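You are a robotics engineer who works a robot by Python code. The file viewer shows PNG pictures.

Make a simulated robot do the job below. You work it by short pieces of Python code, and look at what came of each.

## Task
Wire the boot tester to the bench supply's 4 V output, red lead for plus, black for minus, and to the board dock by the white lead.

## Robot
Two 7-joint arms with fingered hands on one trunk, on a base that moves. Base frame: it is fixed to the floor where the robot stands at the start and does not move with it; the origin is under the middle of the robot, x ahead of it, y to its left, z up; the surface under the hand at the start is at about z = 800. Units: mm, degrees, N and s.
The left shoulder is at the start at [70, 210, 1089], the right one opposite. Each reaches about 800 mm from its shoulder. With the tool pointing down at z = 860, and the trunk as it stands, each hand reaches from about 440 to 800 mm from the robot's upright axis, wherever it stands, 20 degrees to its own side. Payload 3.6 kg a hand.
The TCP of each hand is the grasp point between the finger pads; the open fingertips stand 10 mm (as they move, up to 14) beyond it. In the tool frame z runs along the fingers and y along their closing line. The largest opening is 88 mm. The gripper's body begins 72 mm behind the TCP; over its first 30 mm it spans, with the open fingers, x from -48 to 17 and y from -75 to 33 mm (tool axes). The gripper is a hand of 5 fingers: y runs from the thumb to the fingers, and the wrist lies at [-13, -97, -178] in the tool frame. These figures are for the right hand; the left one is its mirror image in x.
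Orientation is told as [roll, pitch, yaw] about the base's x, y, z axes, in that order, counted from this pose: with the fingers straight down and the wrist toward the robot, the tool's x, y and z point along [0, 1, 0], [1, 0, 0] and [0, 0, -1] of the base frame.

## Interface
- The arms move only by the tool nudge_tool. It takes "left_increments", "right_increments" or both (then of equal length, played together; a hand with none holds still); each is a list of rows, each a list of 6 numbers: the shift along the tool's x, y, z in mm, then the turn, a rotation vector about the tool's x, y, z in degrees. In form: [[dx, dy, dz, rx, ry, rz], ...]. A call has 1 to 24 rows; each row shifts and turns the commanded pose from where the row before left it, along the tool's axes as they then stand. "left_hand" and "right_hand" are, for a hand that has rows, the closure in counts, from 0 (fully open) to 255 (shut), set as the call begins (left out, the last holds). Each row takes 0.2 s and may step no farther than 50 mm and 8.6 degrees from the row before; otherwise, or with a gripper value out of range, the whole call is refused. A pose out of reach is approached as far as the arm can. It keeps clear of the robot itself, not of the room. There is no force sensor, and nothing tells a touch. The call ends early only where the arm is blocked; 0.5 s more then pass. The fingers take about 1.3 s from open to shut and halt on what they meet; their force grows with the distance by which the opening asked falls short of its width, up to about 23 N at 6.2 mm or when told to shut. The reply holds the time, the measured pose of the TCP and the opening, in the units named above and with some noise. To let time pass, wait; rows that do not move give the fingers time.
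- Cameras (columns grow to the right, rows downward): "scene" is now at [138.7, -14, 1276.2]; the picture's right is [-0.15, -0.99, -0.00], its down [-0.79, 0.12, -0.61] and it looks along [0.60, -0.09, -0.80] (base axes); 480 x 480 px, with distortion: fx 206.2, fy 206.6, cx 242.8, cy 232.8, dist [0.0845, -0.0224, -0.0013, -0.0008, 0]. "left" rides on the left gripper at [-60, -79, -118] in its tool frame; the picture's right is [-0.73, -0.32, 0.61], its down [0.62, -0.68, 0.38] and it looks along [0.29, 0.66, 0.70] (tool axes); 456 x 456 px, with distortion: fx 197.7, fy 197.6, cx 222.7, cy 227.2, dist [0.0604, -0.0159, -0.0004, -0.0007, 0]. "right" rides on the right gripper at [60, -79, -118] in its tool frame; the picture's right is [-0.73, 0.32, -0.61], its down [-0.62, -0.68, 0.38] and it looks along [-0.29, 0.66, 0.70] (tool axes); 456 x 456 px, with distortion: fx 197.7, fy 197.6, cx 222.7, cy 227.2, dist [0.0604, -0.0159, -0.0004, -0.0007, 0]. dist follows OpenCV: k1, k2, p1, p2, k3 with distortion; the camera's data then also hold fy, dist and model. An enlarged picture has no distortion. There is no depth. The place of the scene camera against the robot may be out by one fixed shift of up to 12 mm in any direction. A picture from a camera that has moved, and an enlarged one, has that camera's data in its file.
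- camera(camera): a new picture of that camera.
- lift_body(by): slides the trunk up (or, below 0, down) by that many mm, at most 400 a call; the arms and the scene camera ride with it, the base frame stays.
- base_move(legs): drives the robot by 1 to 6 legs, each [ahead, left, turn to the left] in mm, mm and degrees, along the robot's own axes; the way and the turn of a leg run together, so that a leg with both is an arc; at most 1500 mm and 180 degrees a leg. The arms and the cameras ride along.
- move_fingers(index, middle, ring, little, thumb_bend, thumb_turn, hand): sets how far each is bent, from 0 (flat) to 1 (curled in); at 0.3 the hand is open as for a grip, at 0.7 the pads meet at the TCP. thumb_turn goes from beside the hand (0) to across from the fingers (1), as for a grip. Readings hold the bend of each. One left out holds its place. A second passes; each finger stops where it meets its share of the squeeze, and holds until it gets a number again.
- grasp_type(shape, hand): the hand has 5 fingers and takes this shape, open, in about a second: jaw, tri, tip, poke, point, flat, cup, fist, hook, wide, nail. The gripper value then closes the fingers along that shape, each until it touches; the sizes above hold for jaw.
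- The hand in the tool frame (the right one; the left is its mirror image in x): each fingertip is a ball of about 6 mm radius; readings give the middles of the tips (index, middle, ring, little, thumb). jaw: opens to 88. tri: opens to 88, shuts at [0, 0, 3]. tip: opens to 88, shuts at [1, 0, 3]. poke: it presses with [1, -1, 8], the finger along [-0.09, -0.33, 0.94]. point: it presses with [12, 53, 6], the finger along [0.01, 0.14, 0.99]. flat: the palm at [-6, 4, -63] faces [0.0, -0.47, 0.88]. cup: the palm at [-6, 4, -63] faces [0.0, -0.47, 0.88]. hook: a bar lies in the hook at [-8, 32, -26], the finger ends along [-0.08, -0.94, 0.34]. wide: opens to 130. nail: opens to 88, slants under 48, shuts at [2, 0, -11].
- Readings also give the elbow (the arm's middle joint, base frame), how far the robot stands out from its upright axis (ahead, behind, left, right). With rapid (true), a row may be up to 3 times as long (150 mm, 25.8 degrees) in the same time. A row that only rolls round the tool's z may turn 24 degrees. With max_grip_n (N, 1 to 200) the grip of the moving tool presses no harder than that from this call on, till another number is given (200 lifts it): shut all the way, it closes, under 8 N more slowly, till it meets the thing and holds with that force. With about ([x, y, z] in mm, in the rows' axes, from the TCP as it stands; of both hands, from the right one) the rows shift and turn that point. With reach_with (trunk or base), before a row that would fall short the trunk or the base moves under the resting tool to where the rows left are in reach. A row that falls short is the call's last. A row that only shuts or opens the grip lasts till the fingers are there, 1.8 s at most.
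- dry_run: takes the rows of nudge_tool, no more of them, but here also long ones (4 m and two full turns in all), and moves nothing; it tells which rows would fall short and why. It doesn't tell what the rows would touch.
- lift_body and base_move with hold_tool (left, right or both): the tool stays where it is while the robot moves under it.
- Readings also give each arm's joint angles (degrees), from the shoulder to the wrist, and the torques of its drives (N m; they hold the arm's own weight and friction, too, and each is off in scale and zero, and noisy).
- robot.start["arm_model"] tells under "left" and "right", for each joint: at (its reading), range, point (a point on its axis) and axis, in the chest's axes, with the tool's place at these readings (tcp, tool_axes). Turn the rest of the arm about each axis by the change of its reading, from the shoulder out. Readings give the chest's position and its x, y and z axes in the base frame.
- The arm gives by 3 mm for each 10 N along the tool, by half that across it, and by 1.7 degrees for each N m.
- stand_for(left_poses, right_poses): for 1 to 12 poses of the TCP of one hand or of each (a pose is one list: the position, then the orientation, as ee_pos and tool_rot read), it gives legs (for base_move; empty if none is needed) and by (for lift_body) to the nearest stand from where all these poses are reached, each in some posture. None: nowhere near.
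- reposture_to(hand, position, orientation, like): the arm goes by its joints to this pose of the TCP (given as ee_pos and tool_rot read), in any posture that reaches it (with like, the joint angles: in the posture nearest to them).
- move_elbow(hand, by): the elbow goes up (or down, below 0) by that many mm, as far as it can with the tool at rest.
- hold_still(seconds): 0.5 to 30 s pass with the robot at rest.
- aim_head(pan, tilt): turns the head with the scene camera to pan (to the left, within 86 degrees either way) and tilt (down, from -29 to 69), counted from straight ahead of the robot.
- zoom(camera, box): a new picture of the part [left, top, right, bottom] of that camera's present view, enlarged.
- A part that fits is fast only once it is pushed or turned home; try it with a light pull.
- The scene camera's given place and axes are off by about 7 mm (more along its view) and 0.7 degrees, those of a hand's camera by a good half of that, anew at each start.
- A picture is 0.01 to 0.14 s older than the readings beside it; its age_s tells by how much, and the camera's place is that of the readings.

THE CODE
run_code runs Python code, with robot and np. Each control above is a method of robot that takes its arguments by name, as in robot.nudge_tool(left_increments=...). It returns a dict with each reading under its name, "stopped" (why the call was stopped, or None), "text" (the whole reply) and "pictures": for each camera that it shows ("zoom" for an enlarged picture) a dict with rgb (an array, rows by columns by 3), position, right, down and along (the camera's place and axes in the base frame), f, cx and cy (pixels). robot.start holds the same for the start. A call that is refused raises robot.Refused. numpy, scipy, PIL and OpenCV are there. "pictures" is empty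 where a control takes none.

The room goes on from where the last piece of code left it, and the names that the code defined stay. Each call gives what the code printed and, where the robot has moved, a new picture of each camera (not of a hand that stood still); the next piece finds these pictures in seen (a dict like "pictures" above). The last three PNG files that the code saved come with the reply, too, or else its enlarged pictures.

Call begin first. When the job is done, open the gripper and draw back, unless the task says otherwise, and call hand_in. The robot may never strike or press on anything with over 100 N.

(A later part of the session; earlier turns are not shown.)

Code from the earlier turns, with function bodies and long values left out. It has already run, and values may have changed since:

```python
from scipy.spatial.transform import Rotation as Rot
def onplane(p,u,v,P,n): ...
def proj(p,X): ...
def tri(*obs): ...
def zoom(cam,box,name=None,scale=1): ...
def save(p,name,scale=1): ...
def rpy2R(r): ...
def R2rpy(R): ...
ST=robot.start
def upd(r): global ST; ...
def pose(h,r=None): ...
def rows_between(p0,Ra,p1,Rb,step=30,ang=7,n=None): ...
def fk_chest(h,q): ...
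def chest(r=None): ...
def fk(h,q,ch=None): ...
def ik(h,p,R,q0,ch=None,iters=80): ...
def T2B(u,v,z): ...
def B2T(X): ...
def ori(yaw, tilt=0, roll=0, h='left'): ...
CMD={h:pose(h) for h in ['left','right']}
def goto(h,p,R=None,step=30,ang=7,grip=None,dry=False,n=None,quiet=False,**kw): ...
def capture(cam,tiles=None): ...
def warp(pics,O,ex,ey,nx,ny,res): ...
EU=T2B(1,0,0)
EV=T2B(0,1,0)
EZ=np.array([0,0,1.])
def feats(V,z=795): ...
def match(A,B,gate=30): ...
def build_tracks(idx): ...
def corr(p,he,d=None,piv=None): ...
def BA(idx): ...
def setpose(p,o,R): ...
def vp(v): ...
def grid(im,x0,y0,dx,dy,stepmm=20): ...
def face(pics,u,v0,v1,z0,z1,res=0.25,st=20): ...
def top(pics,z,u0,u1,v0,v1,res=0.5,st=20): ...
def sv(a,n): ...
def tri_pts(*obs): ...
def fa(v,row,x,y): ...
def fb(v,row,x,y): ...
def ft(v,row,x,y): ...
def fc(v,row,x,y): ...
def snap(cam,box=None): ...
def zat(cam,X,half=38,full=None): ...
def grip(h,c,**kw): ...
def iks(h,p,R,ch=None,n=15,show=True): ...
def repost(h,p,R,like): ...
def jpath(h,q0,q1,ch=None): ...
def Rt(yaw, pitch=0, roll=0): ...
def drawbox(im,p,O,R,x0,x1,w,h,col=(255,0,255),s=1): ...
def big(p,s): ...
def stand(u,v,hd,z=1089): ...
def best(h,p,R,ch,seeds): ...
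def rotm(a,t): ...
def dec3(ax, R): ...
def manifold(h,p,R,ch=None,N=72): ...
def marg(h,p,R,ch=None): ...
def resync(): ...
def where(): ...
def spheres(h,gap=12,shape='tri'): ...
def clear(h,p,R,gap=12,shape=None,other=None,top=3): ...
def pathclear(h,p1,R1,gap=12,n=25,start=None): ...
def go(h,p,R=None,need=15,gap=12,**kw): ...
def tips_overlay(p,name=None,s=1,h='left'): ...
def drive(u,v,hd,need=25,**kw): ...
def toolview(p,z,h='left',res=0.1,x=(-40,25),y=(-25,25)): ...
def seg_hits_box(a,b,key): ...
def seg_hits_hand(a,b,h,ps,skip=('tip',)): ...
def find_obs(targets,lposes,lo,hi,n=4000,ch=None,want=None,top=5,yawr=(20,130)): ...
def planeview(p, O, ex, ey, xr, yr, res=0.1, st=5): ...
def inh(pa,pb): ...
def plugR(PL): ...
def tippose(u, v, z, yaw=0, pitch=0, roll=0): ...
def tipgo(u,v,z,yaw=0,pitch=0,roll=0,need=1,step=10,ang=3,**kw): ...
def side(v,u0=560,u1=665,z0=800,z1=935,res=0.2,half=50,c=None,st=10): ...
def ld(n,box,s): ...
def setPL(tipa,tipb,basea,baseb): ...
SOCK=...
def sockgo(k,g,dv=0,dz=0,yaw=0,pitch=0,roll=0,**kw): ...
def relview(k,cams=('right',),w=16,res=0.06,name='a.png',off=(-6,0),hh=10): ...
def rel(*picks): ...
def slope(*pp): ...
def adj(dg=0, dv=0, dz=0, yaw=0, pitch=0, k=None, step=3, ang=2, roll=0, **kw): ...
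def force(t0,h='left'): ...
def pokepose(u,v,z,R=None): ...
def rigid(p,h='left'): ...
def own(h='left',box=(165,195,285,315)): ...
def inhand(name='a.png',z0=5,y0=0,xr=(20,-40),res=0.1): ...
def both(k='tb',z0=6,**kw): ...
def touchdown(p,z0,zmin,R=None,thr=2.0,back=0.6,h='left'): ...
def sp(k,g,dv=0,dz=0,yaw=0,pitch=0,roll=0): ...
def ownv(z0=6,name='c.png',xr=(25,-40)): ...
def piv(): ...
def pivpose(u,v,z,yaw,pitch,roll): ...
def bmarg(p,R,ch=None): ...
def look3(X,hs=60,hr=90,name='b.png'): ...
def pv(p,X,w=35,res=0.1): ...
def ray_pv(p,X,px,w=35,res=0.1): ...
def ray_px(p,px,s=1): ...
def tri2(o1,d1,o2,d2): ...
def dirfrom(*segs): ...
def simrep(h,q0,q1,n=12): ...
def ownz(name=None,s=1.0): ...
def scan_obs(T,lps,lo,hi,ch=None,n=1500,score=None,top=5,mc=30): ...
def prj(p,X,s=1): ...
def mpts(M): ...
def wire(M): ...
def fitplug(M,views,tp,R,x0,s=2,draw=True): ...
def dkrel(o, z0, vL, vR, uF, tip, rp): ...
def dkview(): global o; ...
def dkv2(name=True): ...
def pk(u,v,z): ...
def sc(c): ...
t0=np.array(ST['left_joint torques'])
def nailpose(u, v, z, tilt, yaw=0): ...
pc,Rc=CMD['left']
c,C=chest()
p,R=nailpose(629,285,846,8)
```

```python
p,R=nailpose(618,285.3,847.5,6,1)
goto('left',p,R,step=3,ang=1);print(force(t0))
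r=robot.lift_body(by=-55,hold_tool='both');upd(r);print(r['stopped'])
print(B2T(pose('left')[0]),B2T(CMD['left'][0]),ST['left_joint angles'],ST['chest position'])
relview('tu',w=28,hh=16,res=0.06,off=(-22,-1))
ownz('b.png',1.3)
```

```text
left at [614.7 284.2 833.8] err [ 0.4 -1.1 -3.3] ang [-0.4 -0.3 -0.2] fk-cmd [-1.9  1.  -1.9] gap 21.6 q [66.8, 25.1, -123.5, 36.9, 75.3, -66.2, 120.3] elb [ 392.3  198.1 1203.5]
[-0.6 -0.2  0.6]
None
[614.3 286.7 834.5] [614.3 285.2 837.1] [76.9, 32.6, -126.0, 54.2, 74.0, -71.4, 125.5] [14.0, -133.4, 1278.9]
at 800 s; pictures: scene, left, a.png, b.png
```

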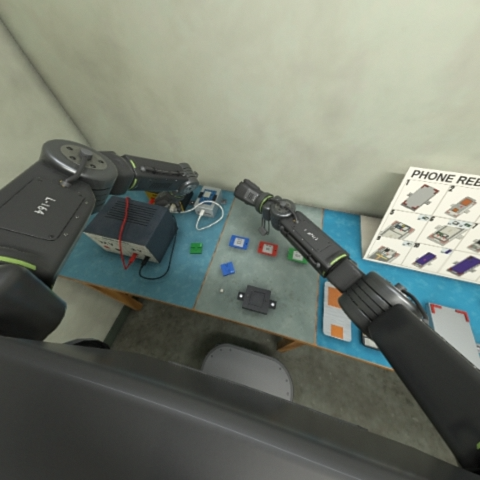

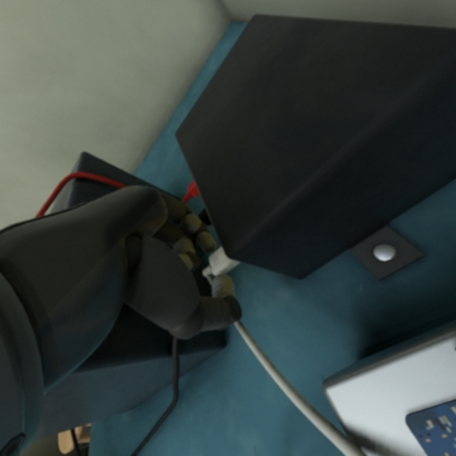

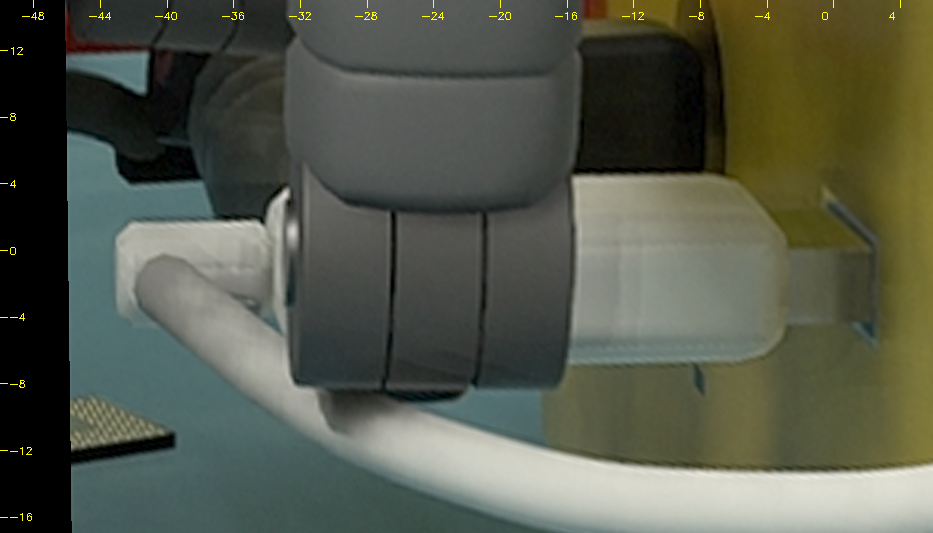

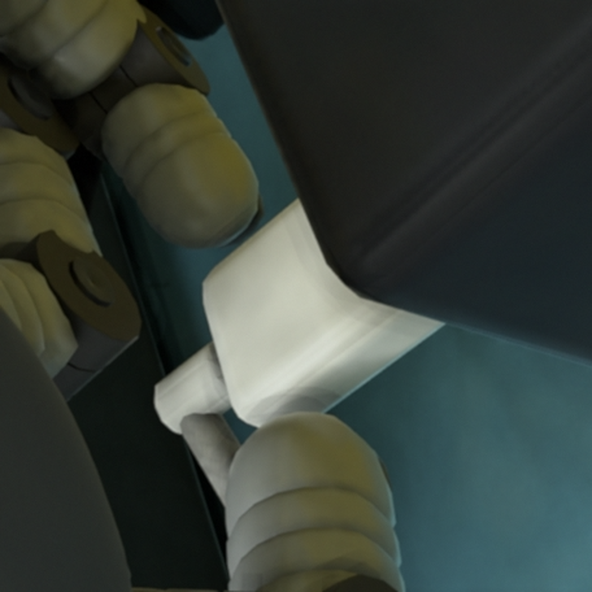

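```python
adj(0,0,0,0,0,k='tu')
t0=np.array(ST['left_joint torques'])
upd(robot.nudge_tool(left_increments=[[0]*6]*4,left_hand=255,max_grip_n=8));print(ST['left_finger_gap'],force(t0))
upd(robot.nudge_tool(left_increments=[[0]*6]*4,left_hand=255,max_grip_n=23));print(ST['left_finger_gap'],force(t0))
relview('tu',w=24,hh=14,res=0.055,off=(-18,-1))
ownz('b.png',1.3)
```

```text
left at [615.1 286.6 833.5] err [ 0.8  1.4 -3.6] ang [-0.4 -0.2 -0.2] fk-cmd [-0.9  2.1 -1.6] gap 21.6 q [76.7, 32.5, -125.9, 53.8, 74.1, -71.3, 125.3] elb [ 396.3  233.6 1198.6]
12.8 [-0.1 -0.5  0.7]
10.6 [ 0.4 -0.4  0.4]
at 804 s; pictures: scene, left, a.png, b.png
```

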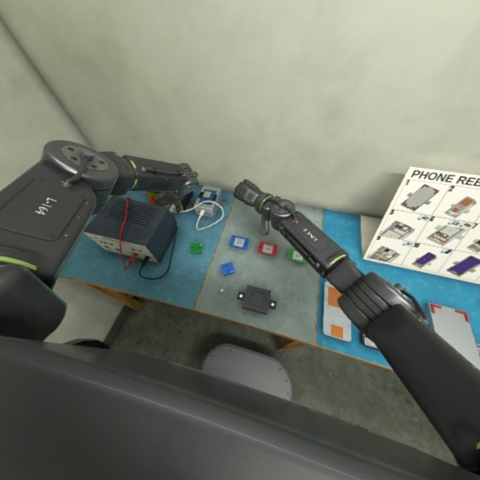

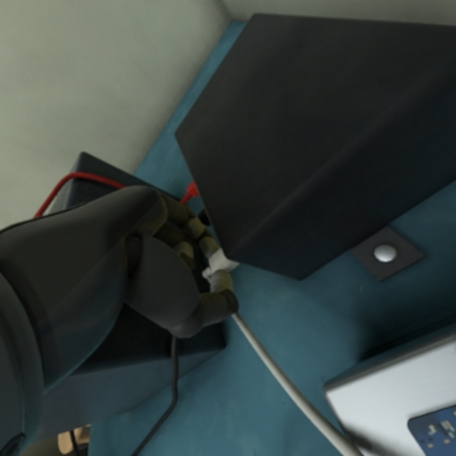

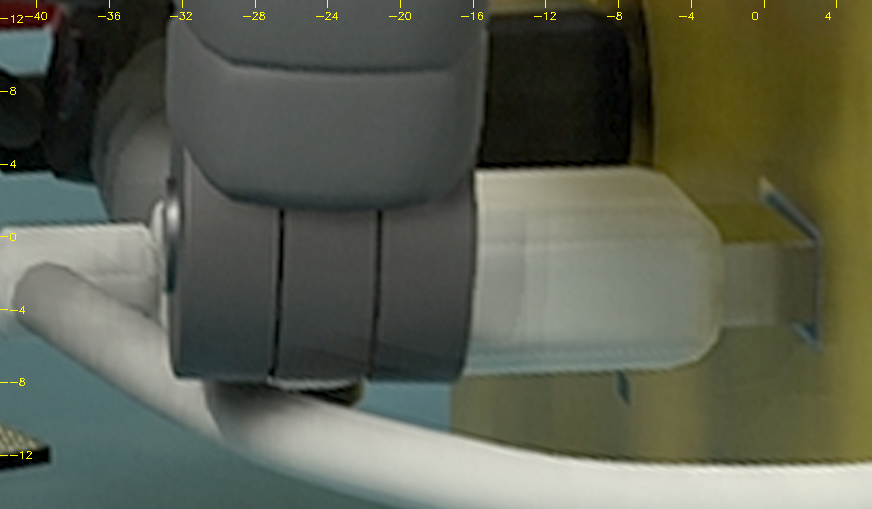

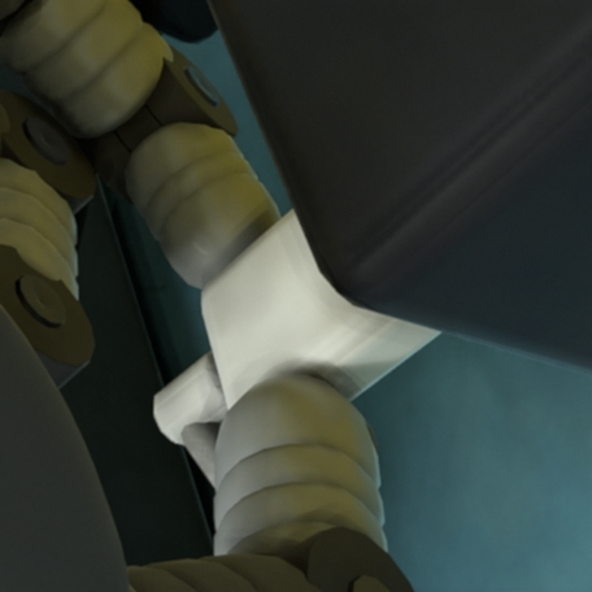

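```python
for i in range(7):
    adj(1.0,0,0,0,0,k='tu');F=force(t0);print(F)
    if F[0]>16:break
relview('tu',w=24,hh=14,res=0.055,off=(-18,-1))
ownz('b.png',1.3)
```

```text
left at [615.1 287.1 833.2] err [-0.2  1.8 -3.9] ang [-0.4 -0.2 -0.1] fk-cmd [-2.8  1.9 -2.2] gap 10.2 q [76.5, 32.2, -125.9, 53.2, 74.2, -71.3, 125.0] elb [ 396.   234.3 1200.2]
[ 4.1 -0.6 -0. ]
left at [615.1 286.  834.8] err [-1.2  0.8 -2.3] ang [-0.3 -0.2 -0.1] fk-cmd [-2.9  1.2 -2.3] gap 10.1 q [76.4, 32.0, -125.8, 52.9, 74.2, -71.3, 125.0] elb [ 397.2  232.1 1199.3]
[ 4.7 -1.4  0.6]
left at [616.5 285.2 834. ] err [-0.8 -0.1 -3.1] ang [-0.3 -0.2 -0.1] fk-cmd [-3.3  1.7 -1.9] gap 9.8 q [76.3, 31.8, -125.7, 52.4, 74.3, -71.4, 124.7] elb [ 396.   232.5 1199. ]
[ 6.9 -1.4  0.5]
left at [616.6 285.6 834.2] err [-1.7  0.3 -2.9] ang [-0.3 -0.2 -0.1] fk-cmd [-4.1  2.5 -1.5] gap 9.7 q [76.3, 31.8, -125.7, 52.2, 74.4, -71.4, 124.5] elb [ 396.   232.5 1199. ]
[ 8.  -0.9  0.4]
left at [617.4 286.7 833.9] err [-1.9  1.5 -3.2] ang [-0.3 -0.2 -0.1] fk-cmd [-3.3  2.1 -2.2] gap 9.5 q [76.0, 31.4, -125.5, 51.3, 74.5, -71.3, 124.0] elb [ 398.   228.  1197.7]
[ 6.9 -1.   0.3]
left at [617.4 286.8 833.8] err [-2.9  1.6 -3.3] ang [-0.3 -0.2 -0.1] fk-cmd [-4.3  2.2 -2.2] gap 9.5 q [76.0, 31.4, -125.5, 51.3, 74.5, -71.3, 124.0] elb [ 398.   228.  1197.7]
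[ 6.5 -1.   0.7]
left at [617.7 287.  833.6] err [-3.6  1.8 -3.5] ang [-0.3 -0.2 -0.1] fk-cmd [-3.7  1.5 -1. ] gap 9.5 q [75.8, 31.1, -125.3, 50.6, 74.6, -71.2, 123.7] elb [ 398.1  227.9 1193.4]
[ 8.8 -0.6  1.1]
at 808 s; pictures: scene, left, a.png, b.png
```

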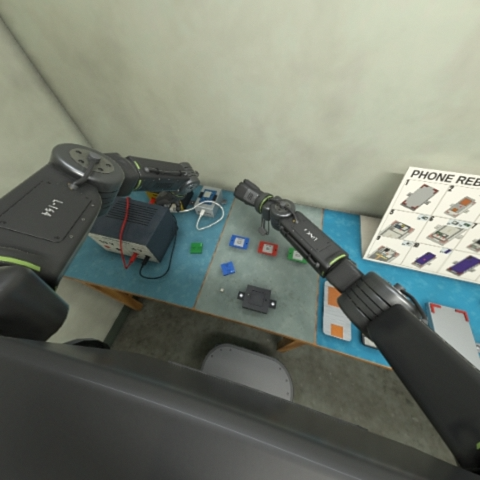

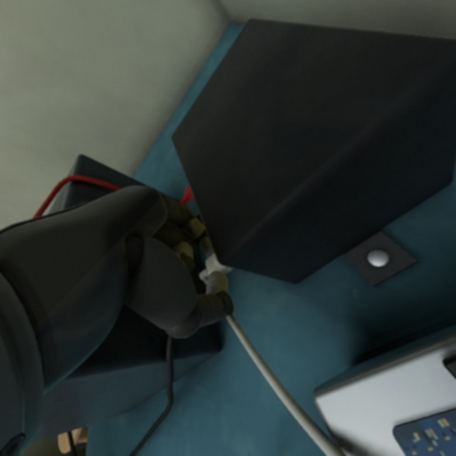

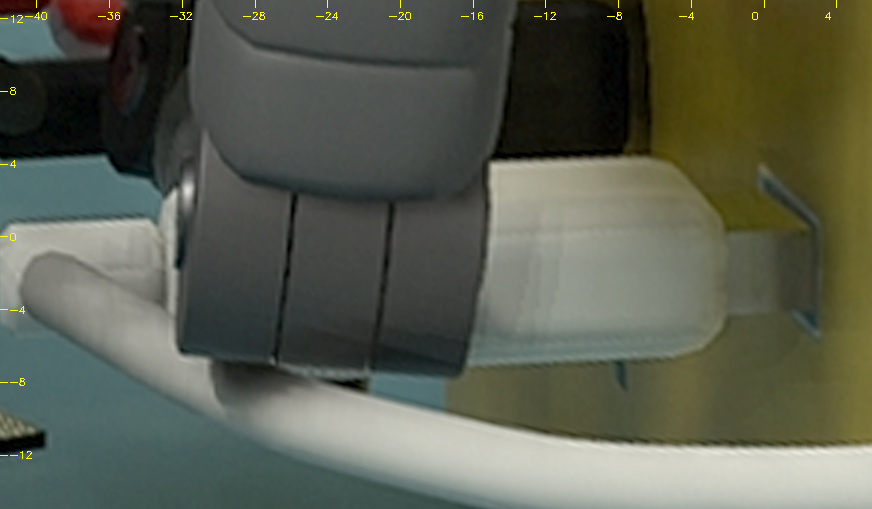

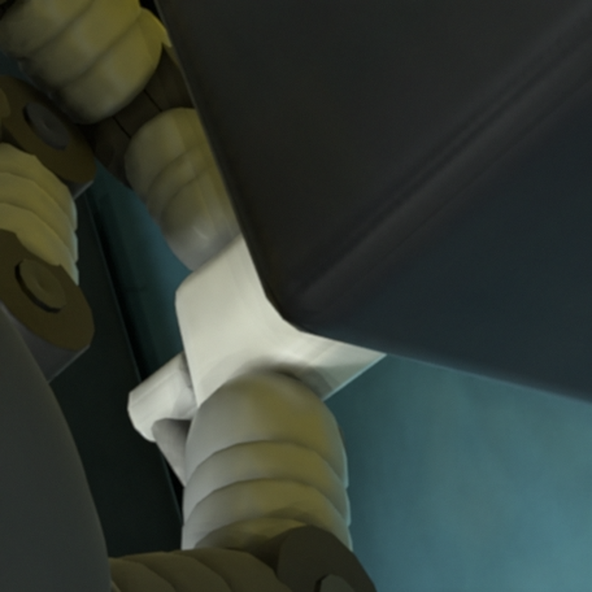

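```python
for i in range(4):
    adj(1.0,0,0,0,0,k='tu');F=force(t0);print(F)
    if F[0]>16:break
relview('tu',w=24,hh=14,res=0.055,off=(-18,-1))
ownz('b.png',1.3)
```

```text
left at [619.1 286.9 834.6] err [-3.2  1.7 -2.5] ang [-0.3 -0.2 -0.1] fk-cmd [-3.2  1.5 -1.1] gap 9.4 q [75.7, 30.9, -125.2, 50.1, 74.7, -71.2, 123.4] elb [ 399.1  226.8 1194.1]
[ 7.8 -1.2  0.2]
left at [622.4 286.1 834.6] err [-0.9  0.9 -2.5] ang [-0.3 -0.2 -0.1] fk-cmd [-3.5  1.2 -1.5] gap 9.1 q [75.5, 30.6, -125.1, 49.5, 74.8, -71.2, 123.1] elb [ 399.1  225.9 1195.6]
[ 9.  -0.6  0.7]
left at [621.7 288.  834.8] err [-2.6  2.8 -2.3] ang [-0.4 -0.3  0.2] fk-cmd [-4.   2.6 -1.5] gap 9.1 q [75.3, 30.5, -124.9, 48.8, 75.0, -71.1, 122.6] elb [ 398.   227.8 1194.4]
[ 9.8 -1.1  0.4]
left at [621.7 287.9 834.7] err [-3.6  2.6 -2.4] ang [-0.4 -0.4  0.2] fk-cmd [-4.7  1.7 -1.6] gap 9.1 q [75.3, 30.4, -124.9, 48.8, 75.0, -71.1, 122.6] elb [ 398.   227.8 1194.4]
[ 8.9 -2.1  1.6]
at 810 s; pictures: scene, left, a.png, b.png
```

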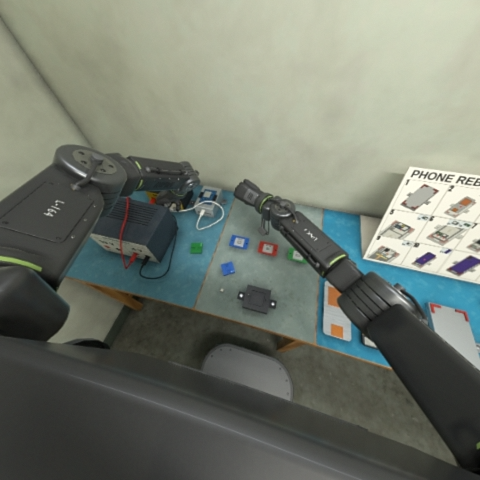

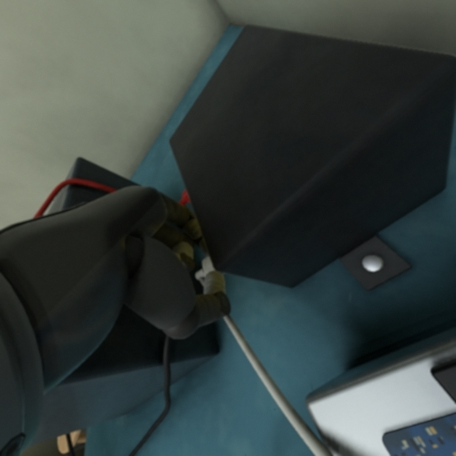

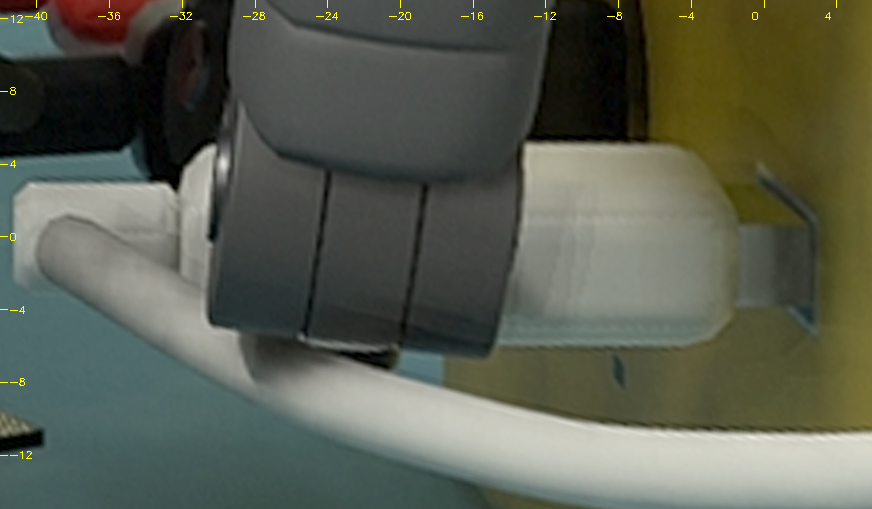

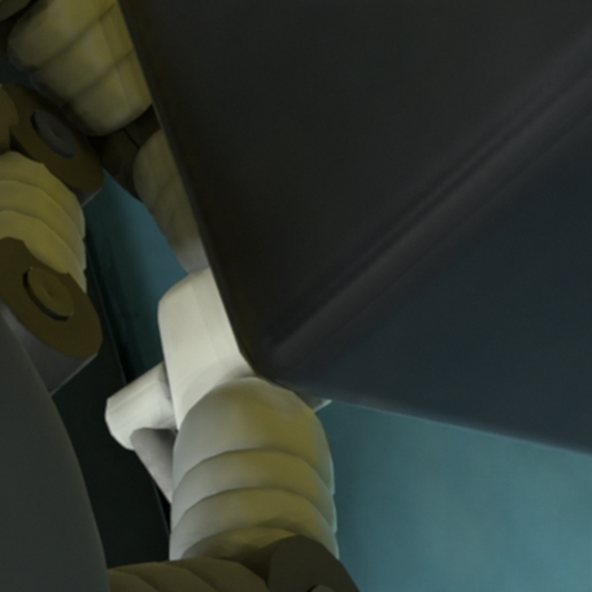

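```python
adj(-3.5,0,0,0,0,k='tu');print(force(t0))
upd(robot.nudge_tool(left_increments=[[0]*6]*3,left_hand=205));print(ST['left_finger_gap'],force(t0))
upd(robot.nudge_tool(left_increments=[[0]*6]*3,left_hand=194));print(ST['left_finger_gap'],force(t0))
p,R=nailpose(613,284.3,847.5,15,1)
print(clear('left',p,R,gap=20),bmarg(p,R))
goto('left',p,R,step=3,ang=1.5);print(force(t0))
relview('tu',w=28,hh=16,res=0.06,off=(-22,-1))
ownz('b.png',1.3)
```

```text
left at [622.2 286.9 833.5] err [ 0.4  1.6 -3.6] ang [-0.5 -0.3  0. ] fk-cmd [-1.9  0.7 -2.1] gap 9.4 q [75.7, 30.9, -125.0, 50.1, 74.6, -71.3, 123.3] elb [ 399.3  225.1 1195.2]
[ 4.5 -1.9  1.7]
17.8 [-0.4  0.2  0.7]
20.6 [-0.2 -0.1  0.3]
[(6.0, 'supply', 'lit'), (16.1, 'tester', 'f'), (27.9, 'table', 'tip')] (7, [77.0, 24.0, -136.0, 42.0, 90.0, -74.0, 113.0])
left at [609.7 285.1 834.1] err [ 2.   0.9 -3.7] ang [-0.4 -0.5  0. ] fk-cmd [ 0.8  1.4 -2.4] gap 20.9 q [73.3, 27.2, -123.3, 41.5, 79.0, -77.2, 112.6] elb [ 401.8  207.8 1181.8]
[-1.   0.7  1.1]
at 815 s; pictures: scene, left, a.png, b.png
```

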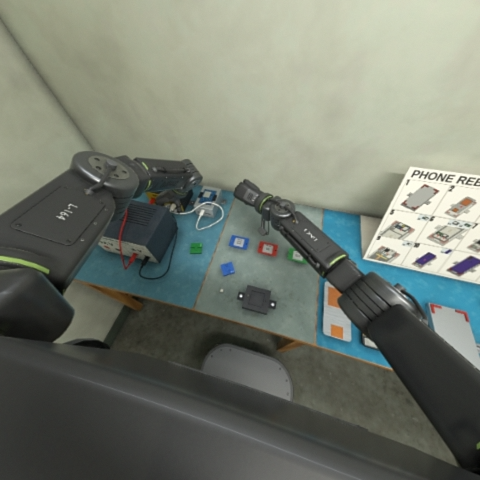

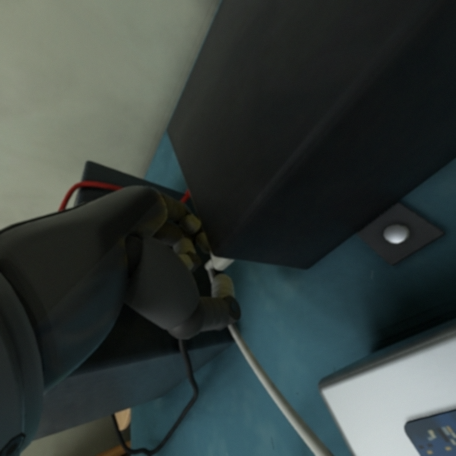

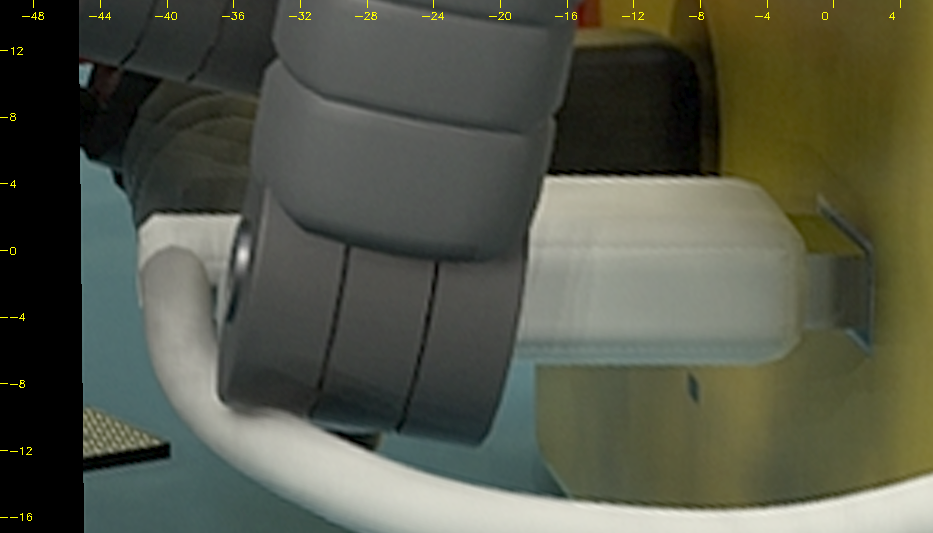

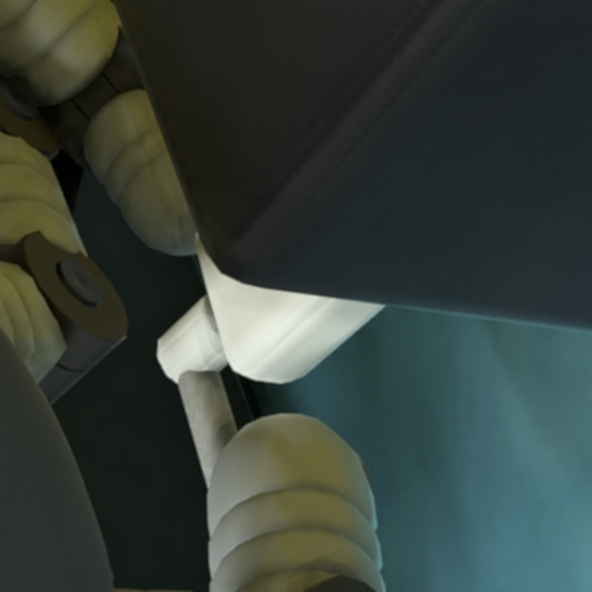

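```python
X=T2B(585,285,885)
a=zat('right',X,70);sv(np.ascontiguousarray(np.rot90(a['rgb'])),'a.png')
save(zat('scene',X,70),'b.png',1.6)
```

```text
at 815 s; pictures: a.png, b.png
```

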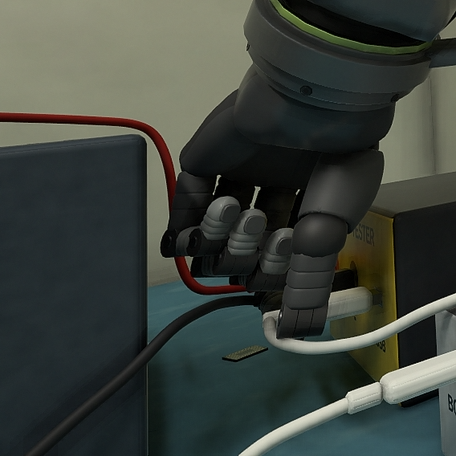

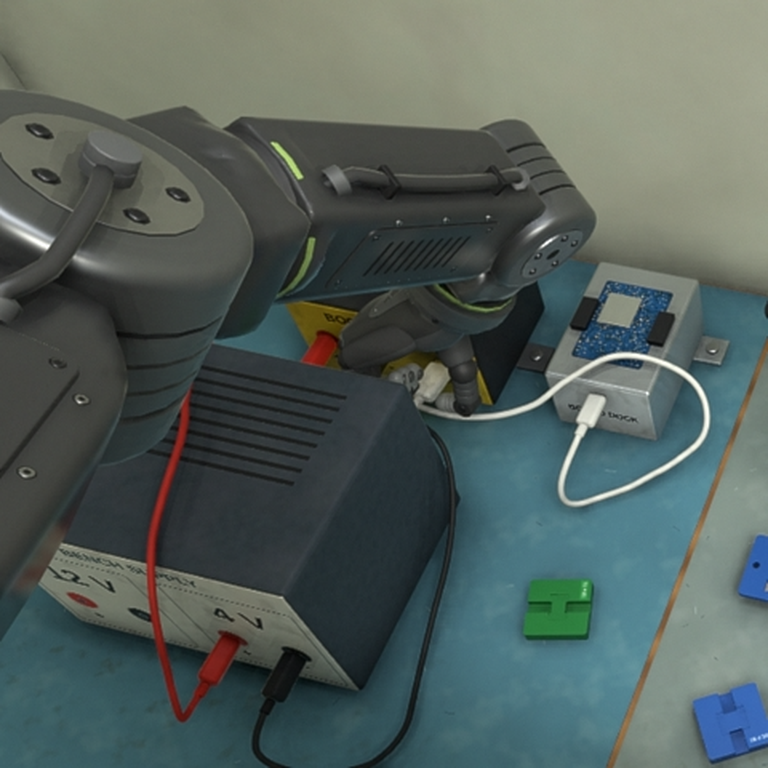

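```python
p,R=nailpose(608,284.3,848.5,19,-1)
print(clear('left',p,R,gap=20),bmarg(p,R))
go('left',p,R,need=0,gap=20,step=2,ang=1);print(force(t0))
X=T2B(590,285,870)
a=zat('right',X,55);sv(np.ascontiguousarray(np.rot90(a['rgb'])),'c.png')
relview('tu',w=28,hh=16,res=0.06,off=(-22,-1))
ownz('b.png',1.3)
```

```text
[(4.4, 'supply', 'lit'), (17.1, 'tester', 'f'), (28.8, 'table', 'tip')] (6, [77.0, 22.0, -140.0, 39.0, 95.0, -74.0, 108.0])
left at [604.  285.3 836.5] err [ 2.   0.9 -2.7] ang [-0.3 -0.3  0.1] fk-cmd [ 0.8  1.4 -2.4] gap 20.1 q [72.6, 26.0, -123.0, 38.9, 79.7, -79.2, 107.3] elb [ 405.   202.3 1178. ]
[-1.1  0.6  0.7]
at 816 s; pictures: scene, left, c.png, a.png, b.png
```

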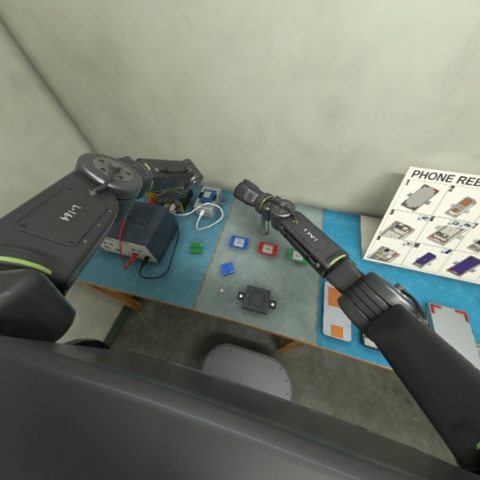

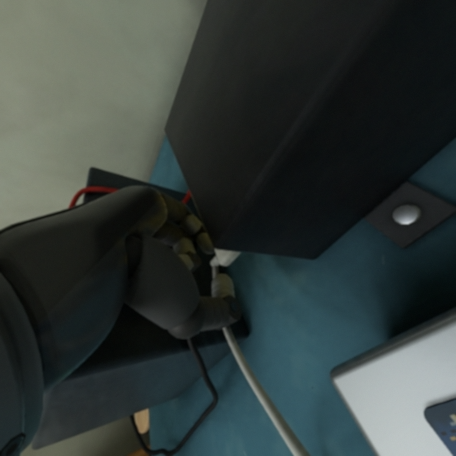

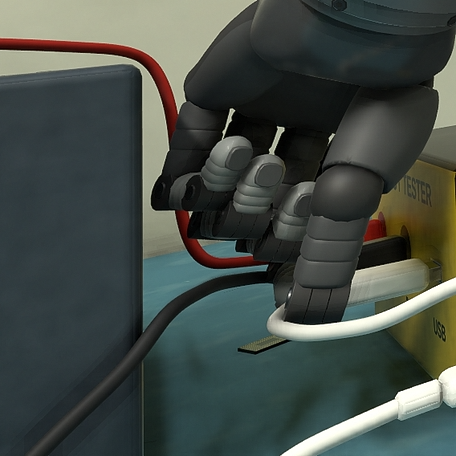

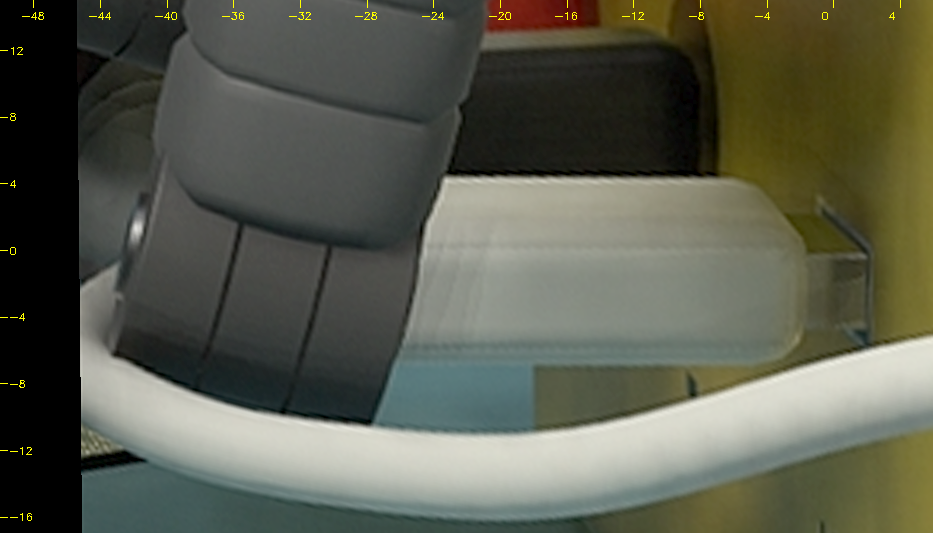

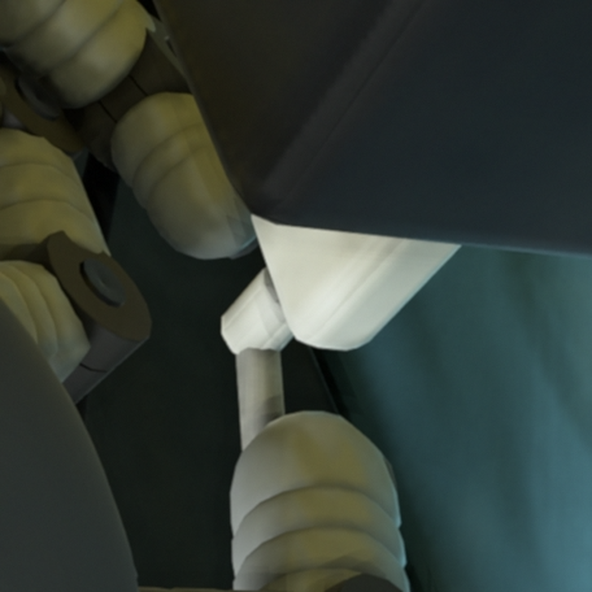

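```python
t0=np.array(ST['left_joint torques'])
upd(robot.nudge_tool(left_increments=[[0]*6]*5,left_hand=255,max_grip_n=6));print(ST['left_finger_gap'],force(t0))
upd(robot.nudge_tool(left_increments=[[0]*6]*3,left_hand=255,max_grip_n=14));print(ST['left_finger_gap'],force(t0))
X=T2B(600,285,860)
a=zat('right',X,55);sv(np.ascontiguousarray(np.rot90(a['rgb'])),'c.png')
relview('tu',w=24,hh=14,res=0.055,off=(-18,-1))
ownz('b.png',1.3)
```

```text
6.5 [ 1.7  0.3 -0.1]
3.2 [ 2.6 -0.2  0.1]
at 819 s; pictures: scene, left, c.png, a.png, b.png
```

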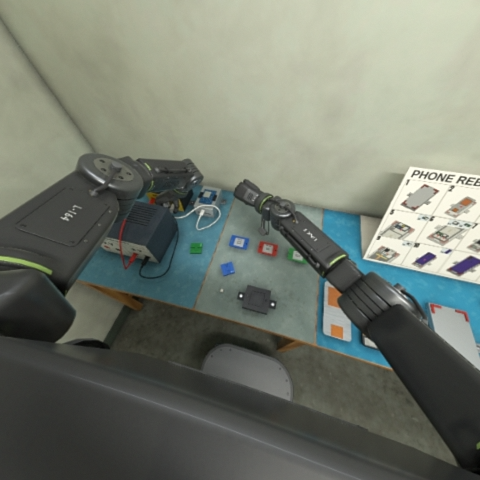

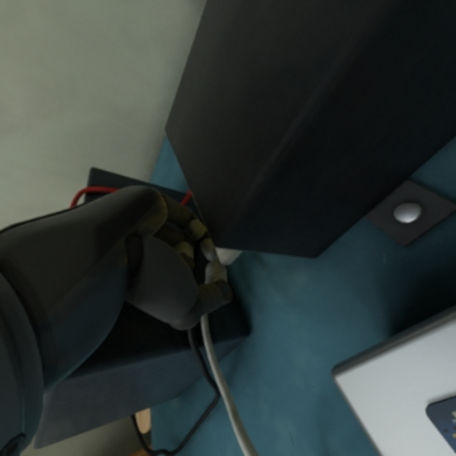

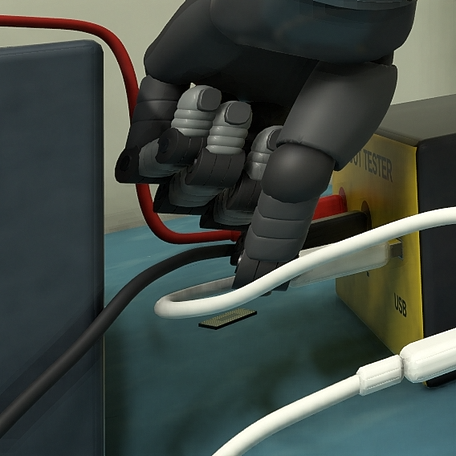

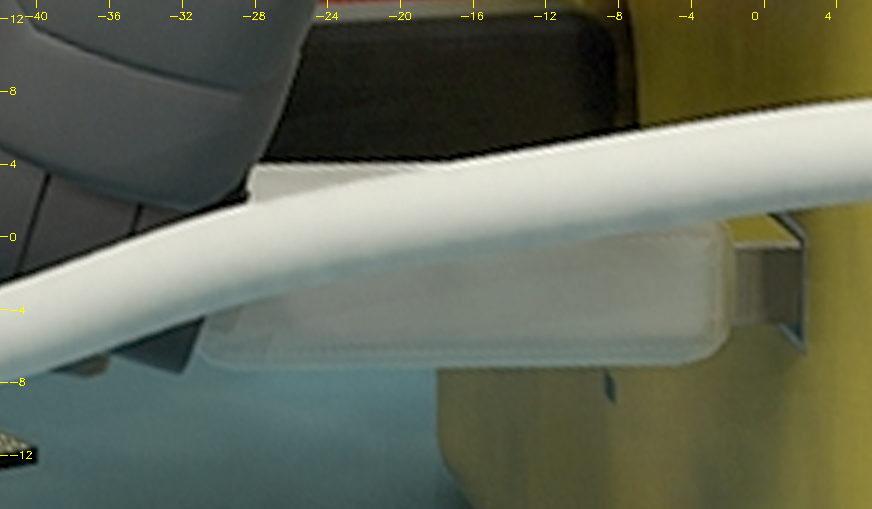

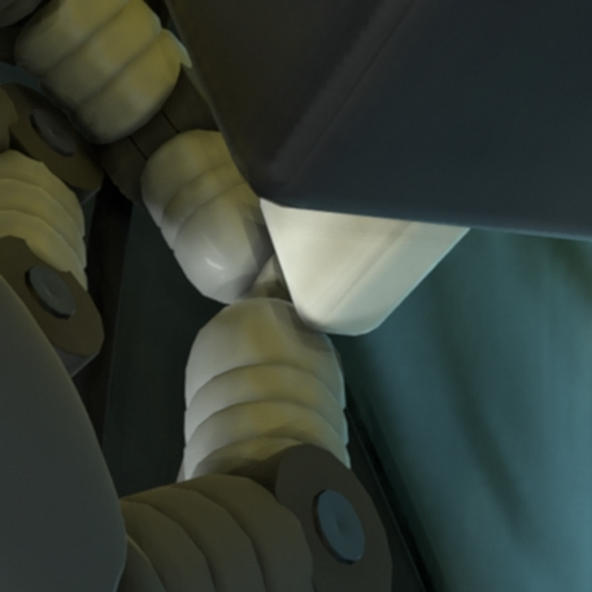

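```python
for i in range(5):
    adj(1.2,0,0,0,0,k='tu');F=force(t0);print(F)
    if F[0]>16:break
relview('tu',w=24,hh=14,res=0.055,off=(-18,-1))
ownz('b.png',1.3)
```

```text
left at [603.1 285.3 836.1] err [-0.1  0.9 -3.1] ang [-0.2 -0.4  0. ] fk-cmd [-0.6  1.9 -2.1] gap 2.0 q [72.4, 25.8, -122.9, 38.4, 79.7, -79.2, 107.1] elb [ 404.5  199.9 1178.3]
[ 4.  -0.2 -0.2]
left at [602.  286.9 836.3] err [-2.5  2.5 -2.9] ang [-0.4 -0.3  0.3] fk-cmd [-3.5  3.  -1.2] gap 1.2 q [72.2, 25.5, -122.8, 37.6, 79.8, -79.3, 106.7] elb [ 402.1  202.8 1174.9]
[ 9.1 -2.6 -0.7]
left at [602.2 287.5 836.3] err [-3.5  3.1 -2.9] ang [-0.3 -0.4  0.3] fk-cmd [-3.9  3.6 -0.8] gap 1.2 q [72.1, 25.3, -122.7, 37.0, 79.9, -79.3, 106.4] elb [ 404.3  199.9 1175.9]
[10.9 -3.  -0.8]
left at [603.7 287.7 836.5] err [-3.1  3.3 -2.7] ang [-0.3 -0.3  0.4] fk-cmd [-4.7  4.3 -2.4] gap 1.1 q [71.8, 24.9, -122.6, 36.0, 80.0, -79.3, 105.9] elb [ 403.   198.  1171.4]
[12.8 -4.3 -0.8]
left at [605.1 288.5 834.8] err [-2.9  4.1 -4.4] ang [-0.3 -0.3  0.4] fk-cmd [-5.4  4.  -3.1] gap 1.0 q [71.5, 24.5, -122.5, 35.1, 80.1, -79.3, 105.5] elb [ 399.5  194.4 1171.3]
[13.9 -3.2 -1.1]
at 823 s; pictures: scene, a.png, b.png
```

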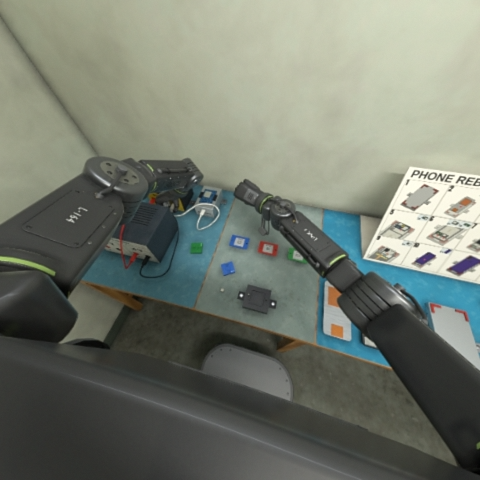

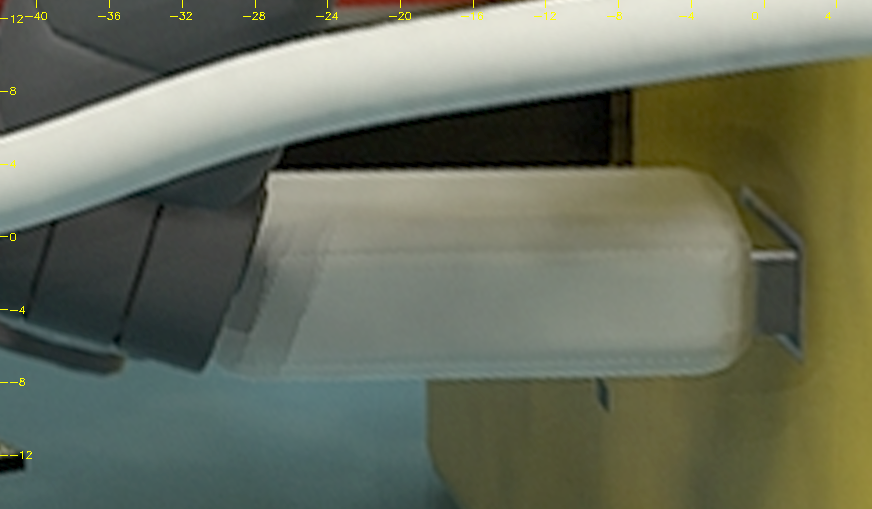

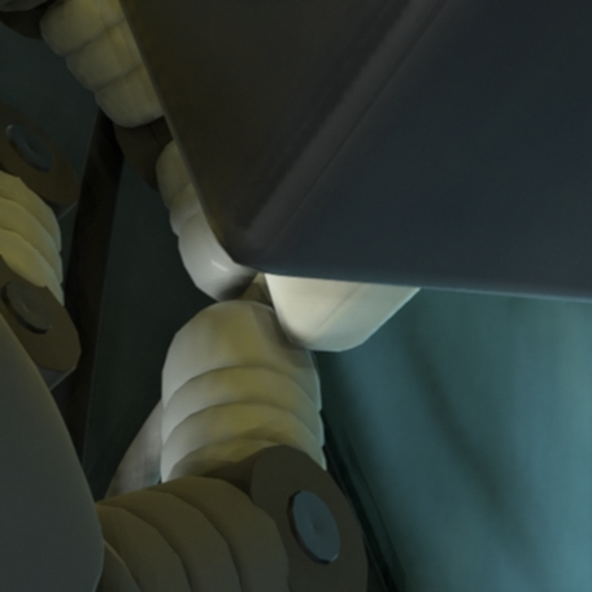

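```python
for i in range(3):
    adj(1.0,0.4,0,0,0,k='tu');F=force(t0);print(F)
    if F[0]>18:break
relview('tu',w=24,hh=14,res=0.055,off=(-18,-1))
ownz('b.png',1.3)
save(zat('scene',T2B(620,285,845),45),'c.png',1.4)
```

```text
left at [606.2 287.7 835.4] err [-2.8  2.9 -3.8] ang [-0.3 -0.4  0.4] fk-cmd [-5.3  3.7 -2.8] gap 1.0 q [71.4, 24.3, -122.4, 34.5, 80.2, -79.2, 105.1] elb [ 404.8  196.  1169.7]
[14.2 -2.7 -0.7]
left at [606.5 288.  835.3] err [-3.5  2.8 -3.9] ang [-0.3 -0.4  0.4] fk-cmd [-6.3  3.2 -4.1] gap 0.8 q [71.0, 23.9, -122.2, 33.3, 80.3, -79.1, 104.5] elb [ 404.2  189.  1168.6]
[16.5 -1.4 -0.9]
left at [606.  287.9 834.9] err [-5.   2.3 -4.3] ang [-0.3 -0.5  0.6] fk-cmd [-6.1  3.5 -4.1] gap 0.7 q [70.6, 23.3, -122.1, 31.8, 80.5, -79.0, 103.7] elb [ 403.7  190.2 1167.8]
[20.1 -0.8 -1.4]
at 824 s; pictures: scene, a.png, b.png, c.png
```

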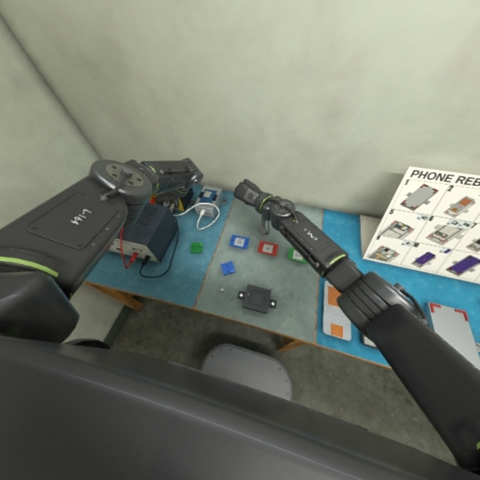

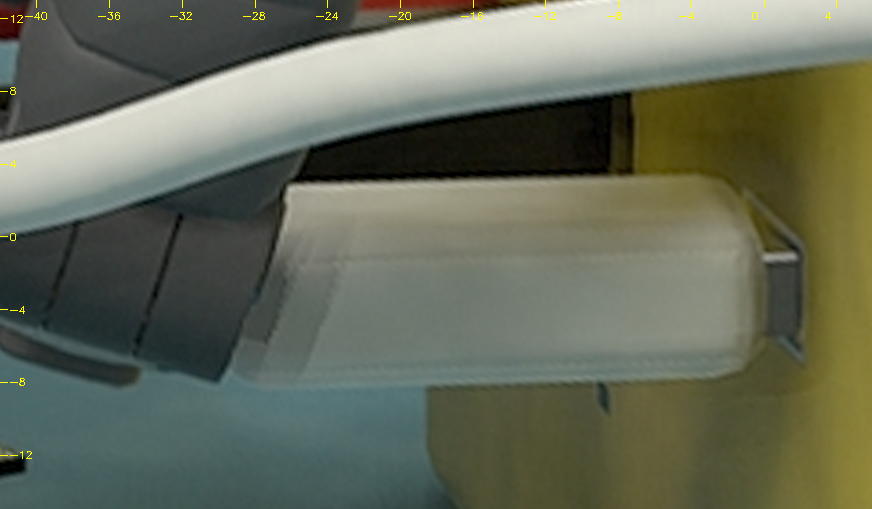

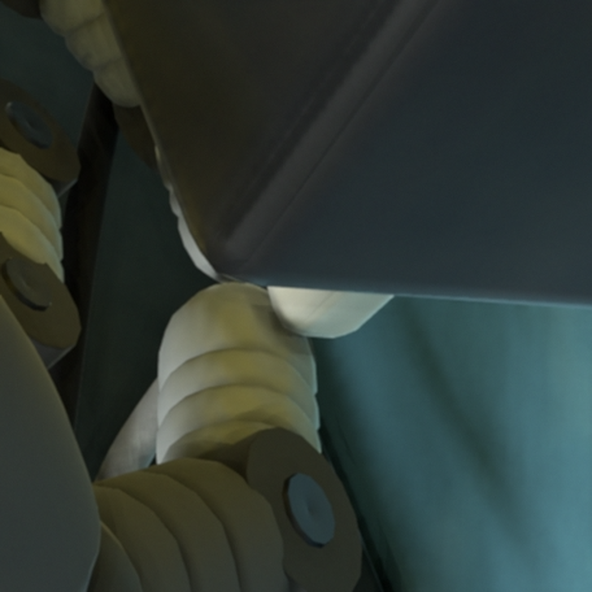

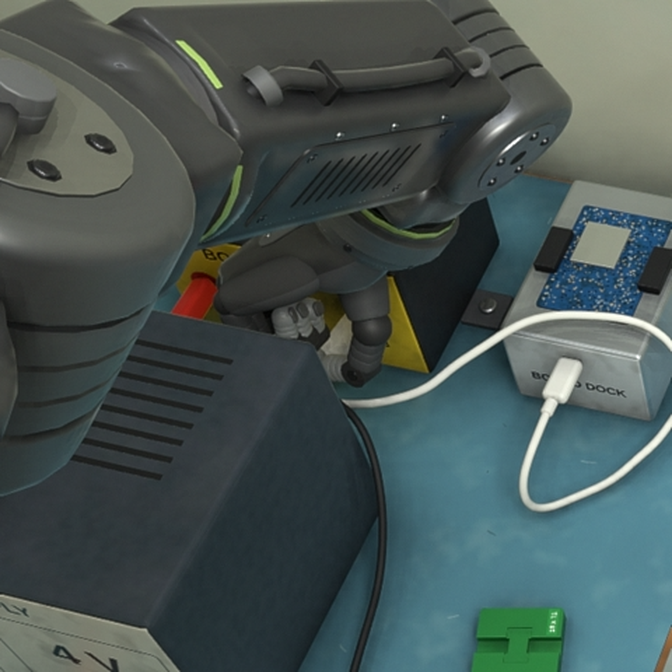

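```python
def gapview():
    u,v,z,y=SOCK['tu'];O=T2B(u,v,z);p=zat('right',O,30)
    d=O-p['position'];d/=np.linalg.norm(d);e1=np.cross(d,EZ);e1/=np.linalg.norm(e1);e2=np.cross(e1,d)
    return planeview(p,O,e1,e2,(-6,5),(6,-9),0.03,1)
ims=[gapview()]
for i in range(2):
    adj(0.9,0.2,-0.3,0,0,k='tu');F=force(t0);print(F);ims.append(gapview())
    if F[0]>25:break
sv(np.hstack(ims),'a.png')
```

```text
left at [606.2 288.  834.6] err [-5.7  2.2 -4.3] ang [-0.3 -0.5  0.6] fk-cmd [-6.8  3.6 -3.9] gap 0.6 q [70.4, 23.0, -122.0, 31.1, 80.5, -79.0, 103.4] elb [ 405.7  186.  1164.7]
[22.2 -1.6 -1.8]
left at [607.4 288.  834.7] err [-5.4  2.  -3.9] ang [-0.3 -0.5  0.7] fk-cmd [-9.3  2.6 -4.2] gap 0.6 q [69.9, 22.3, -121.8, 29.7, 80.7, -78.9, 102.7] elb [ 405.6  185.9 1162.4]
[24.6 -1.6 -2.4]
at 825 s; pictures: scene, a.png
```

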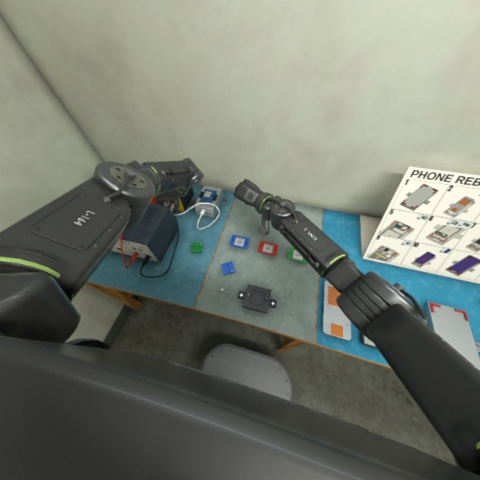

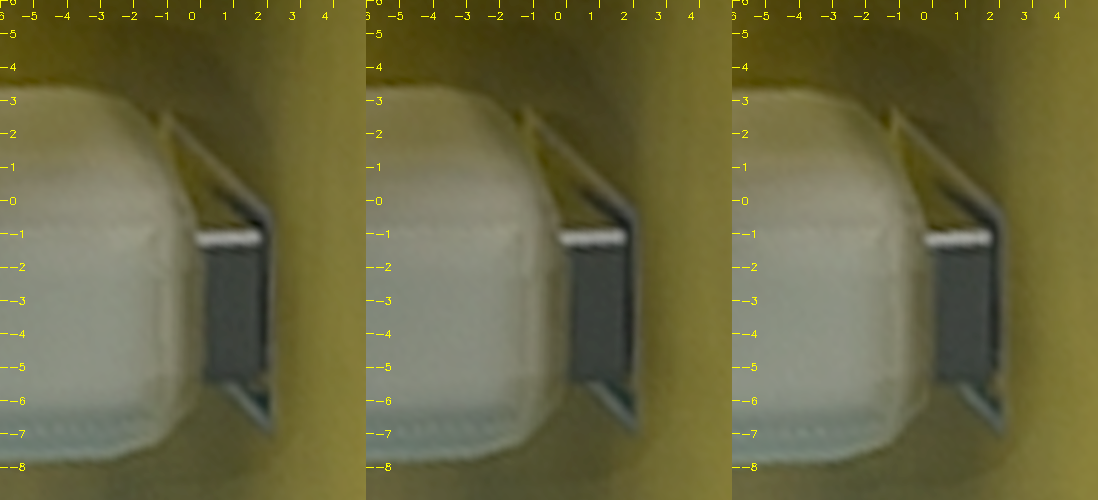

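```python
ims=[]
for (a,b,c_) in [(-1.5,0,-1.2),(0,-1.5,0),(0,0,2.4),(0,2.7,0),(0,-1.0,-1.0),(1.5,0,0)]:
    adj(a,b,c_,0,0,k='tu',quiet=True);F=force(t0);print(B2T(pose('left')[0]),F,ST['left_finger_gap']);ims.append(gapview())
sv(np.vstack([np.hstack(ims[:3]),np.hstack(ims[3:])]),'a.png')
```

```text
[607.3 287.8 834.2] [21.9 -1.9 -2. ] 0.7
[607.1 287.4 834.2] [20.7 -3.6 -1.4] 0.7
[605.7 287.1 835.1] [20.  -3.4 -0.1] 0.6
[605.9 287.8 835.6] [21.   0.1 -0.4] 0.2
[606.2 288.8 834.4] [22.  -1.3 -0.9] 0.1
[607.2 289.  834.8] [24.5 -0.9 -1.8] 0.1
at 828 s; pictures: scene, a.png
```

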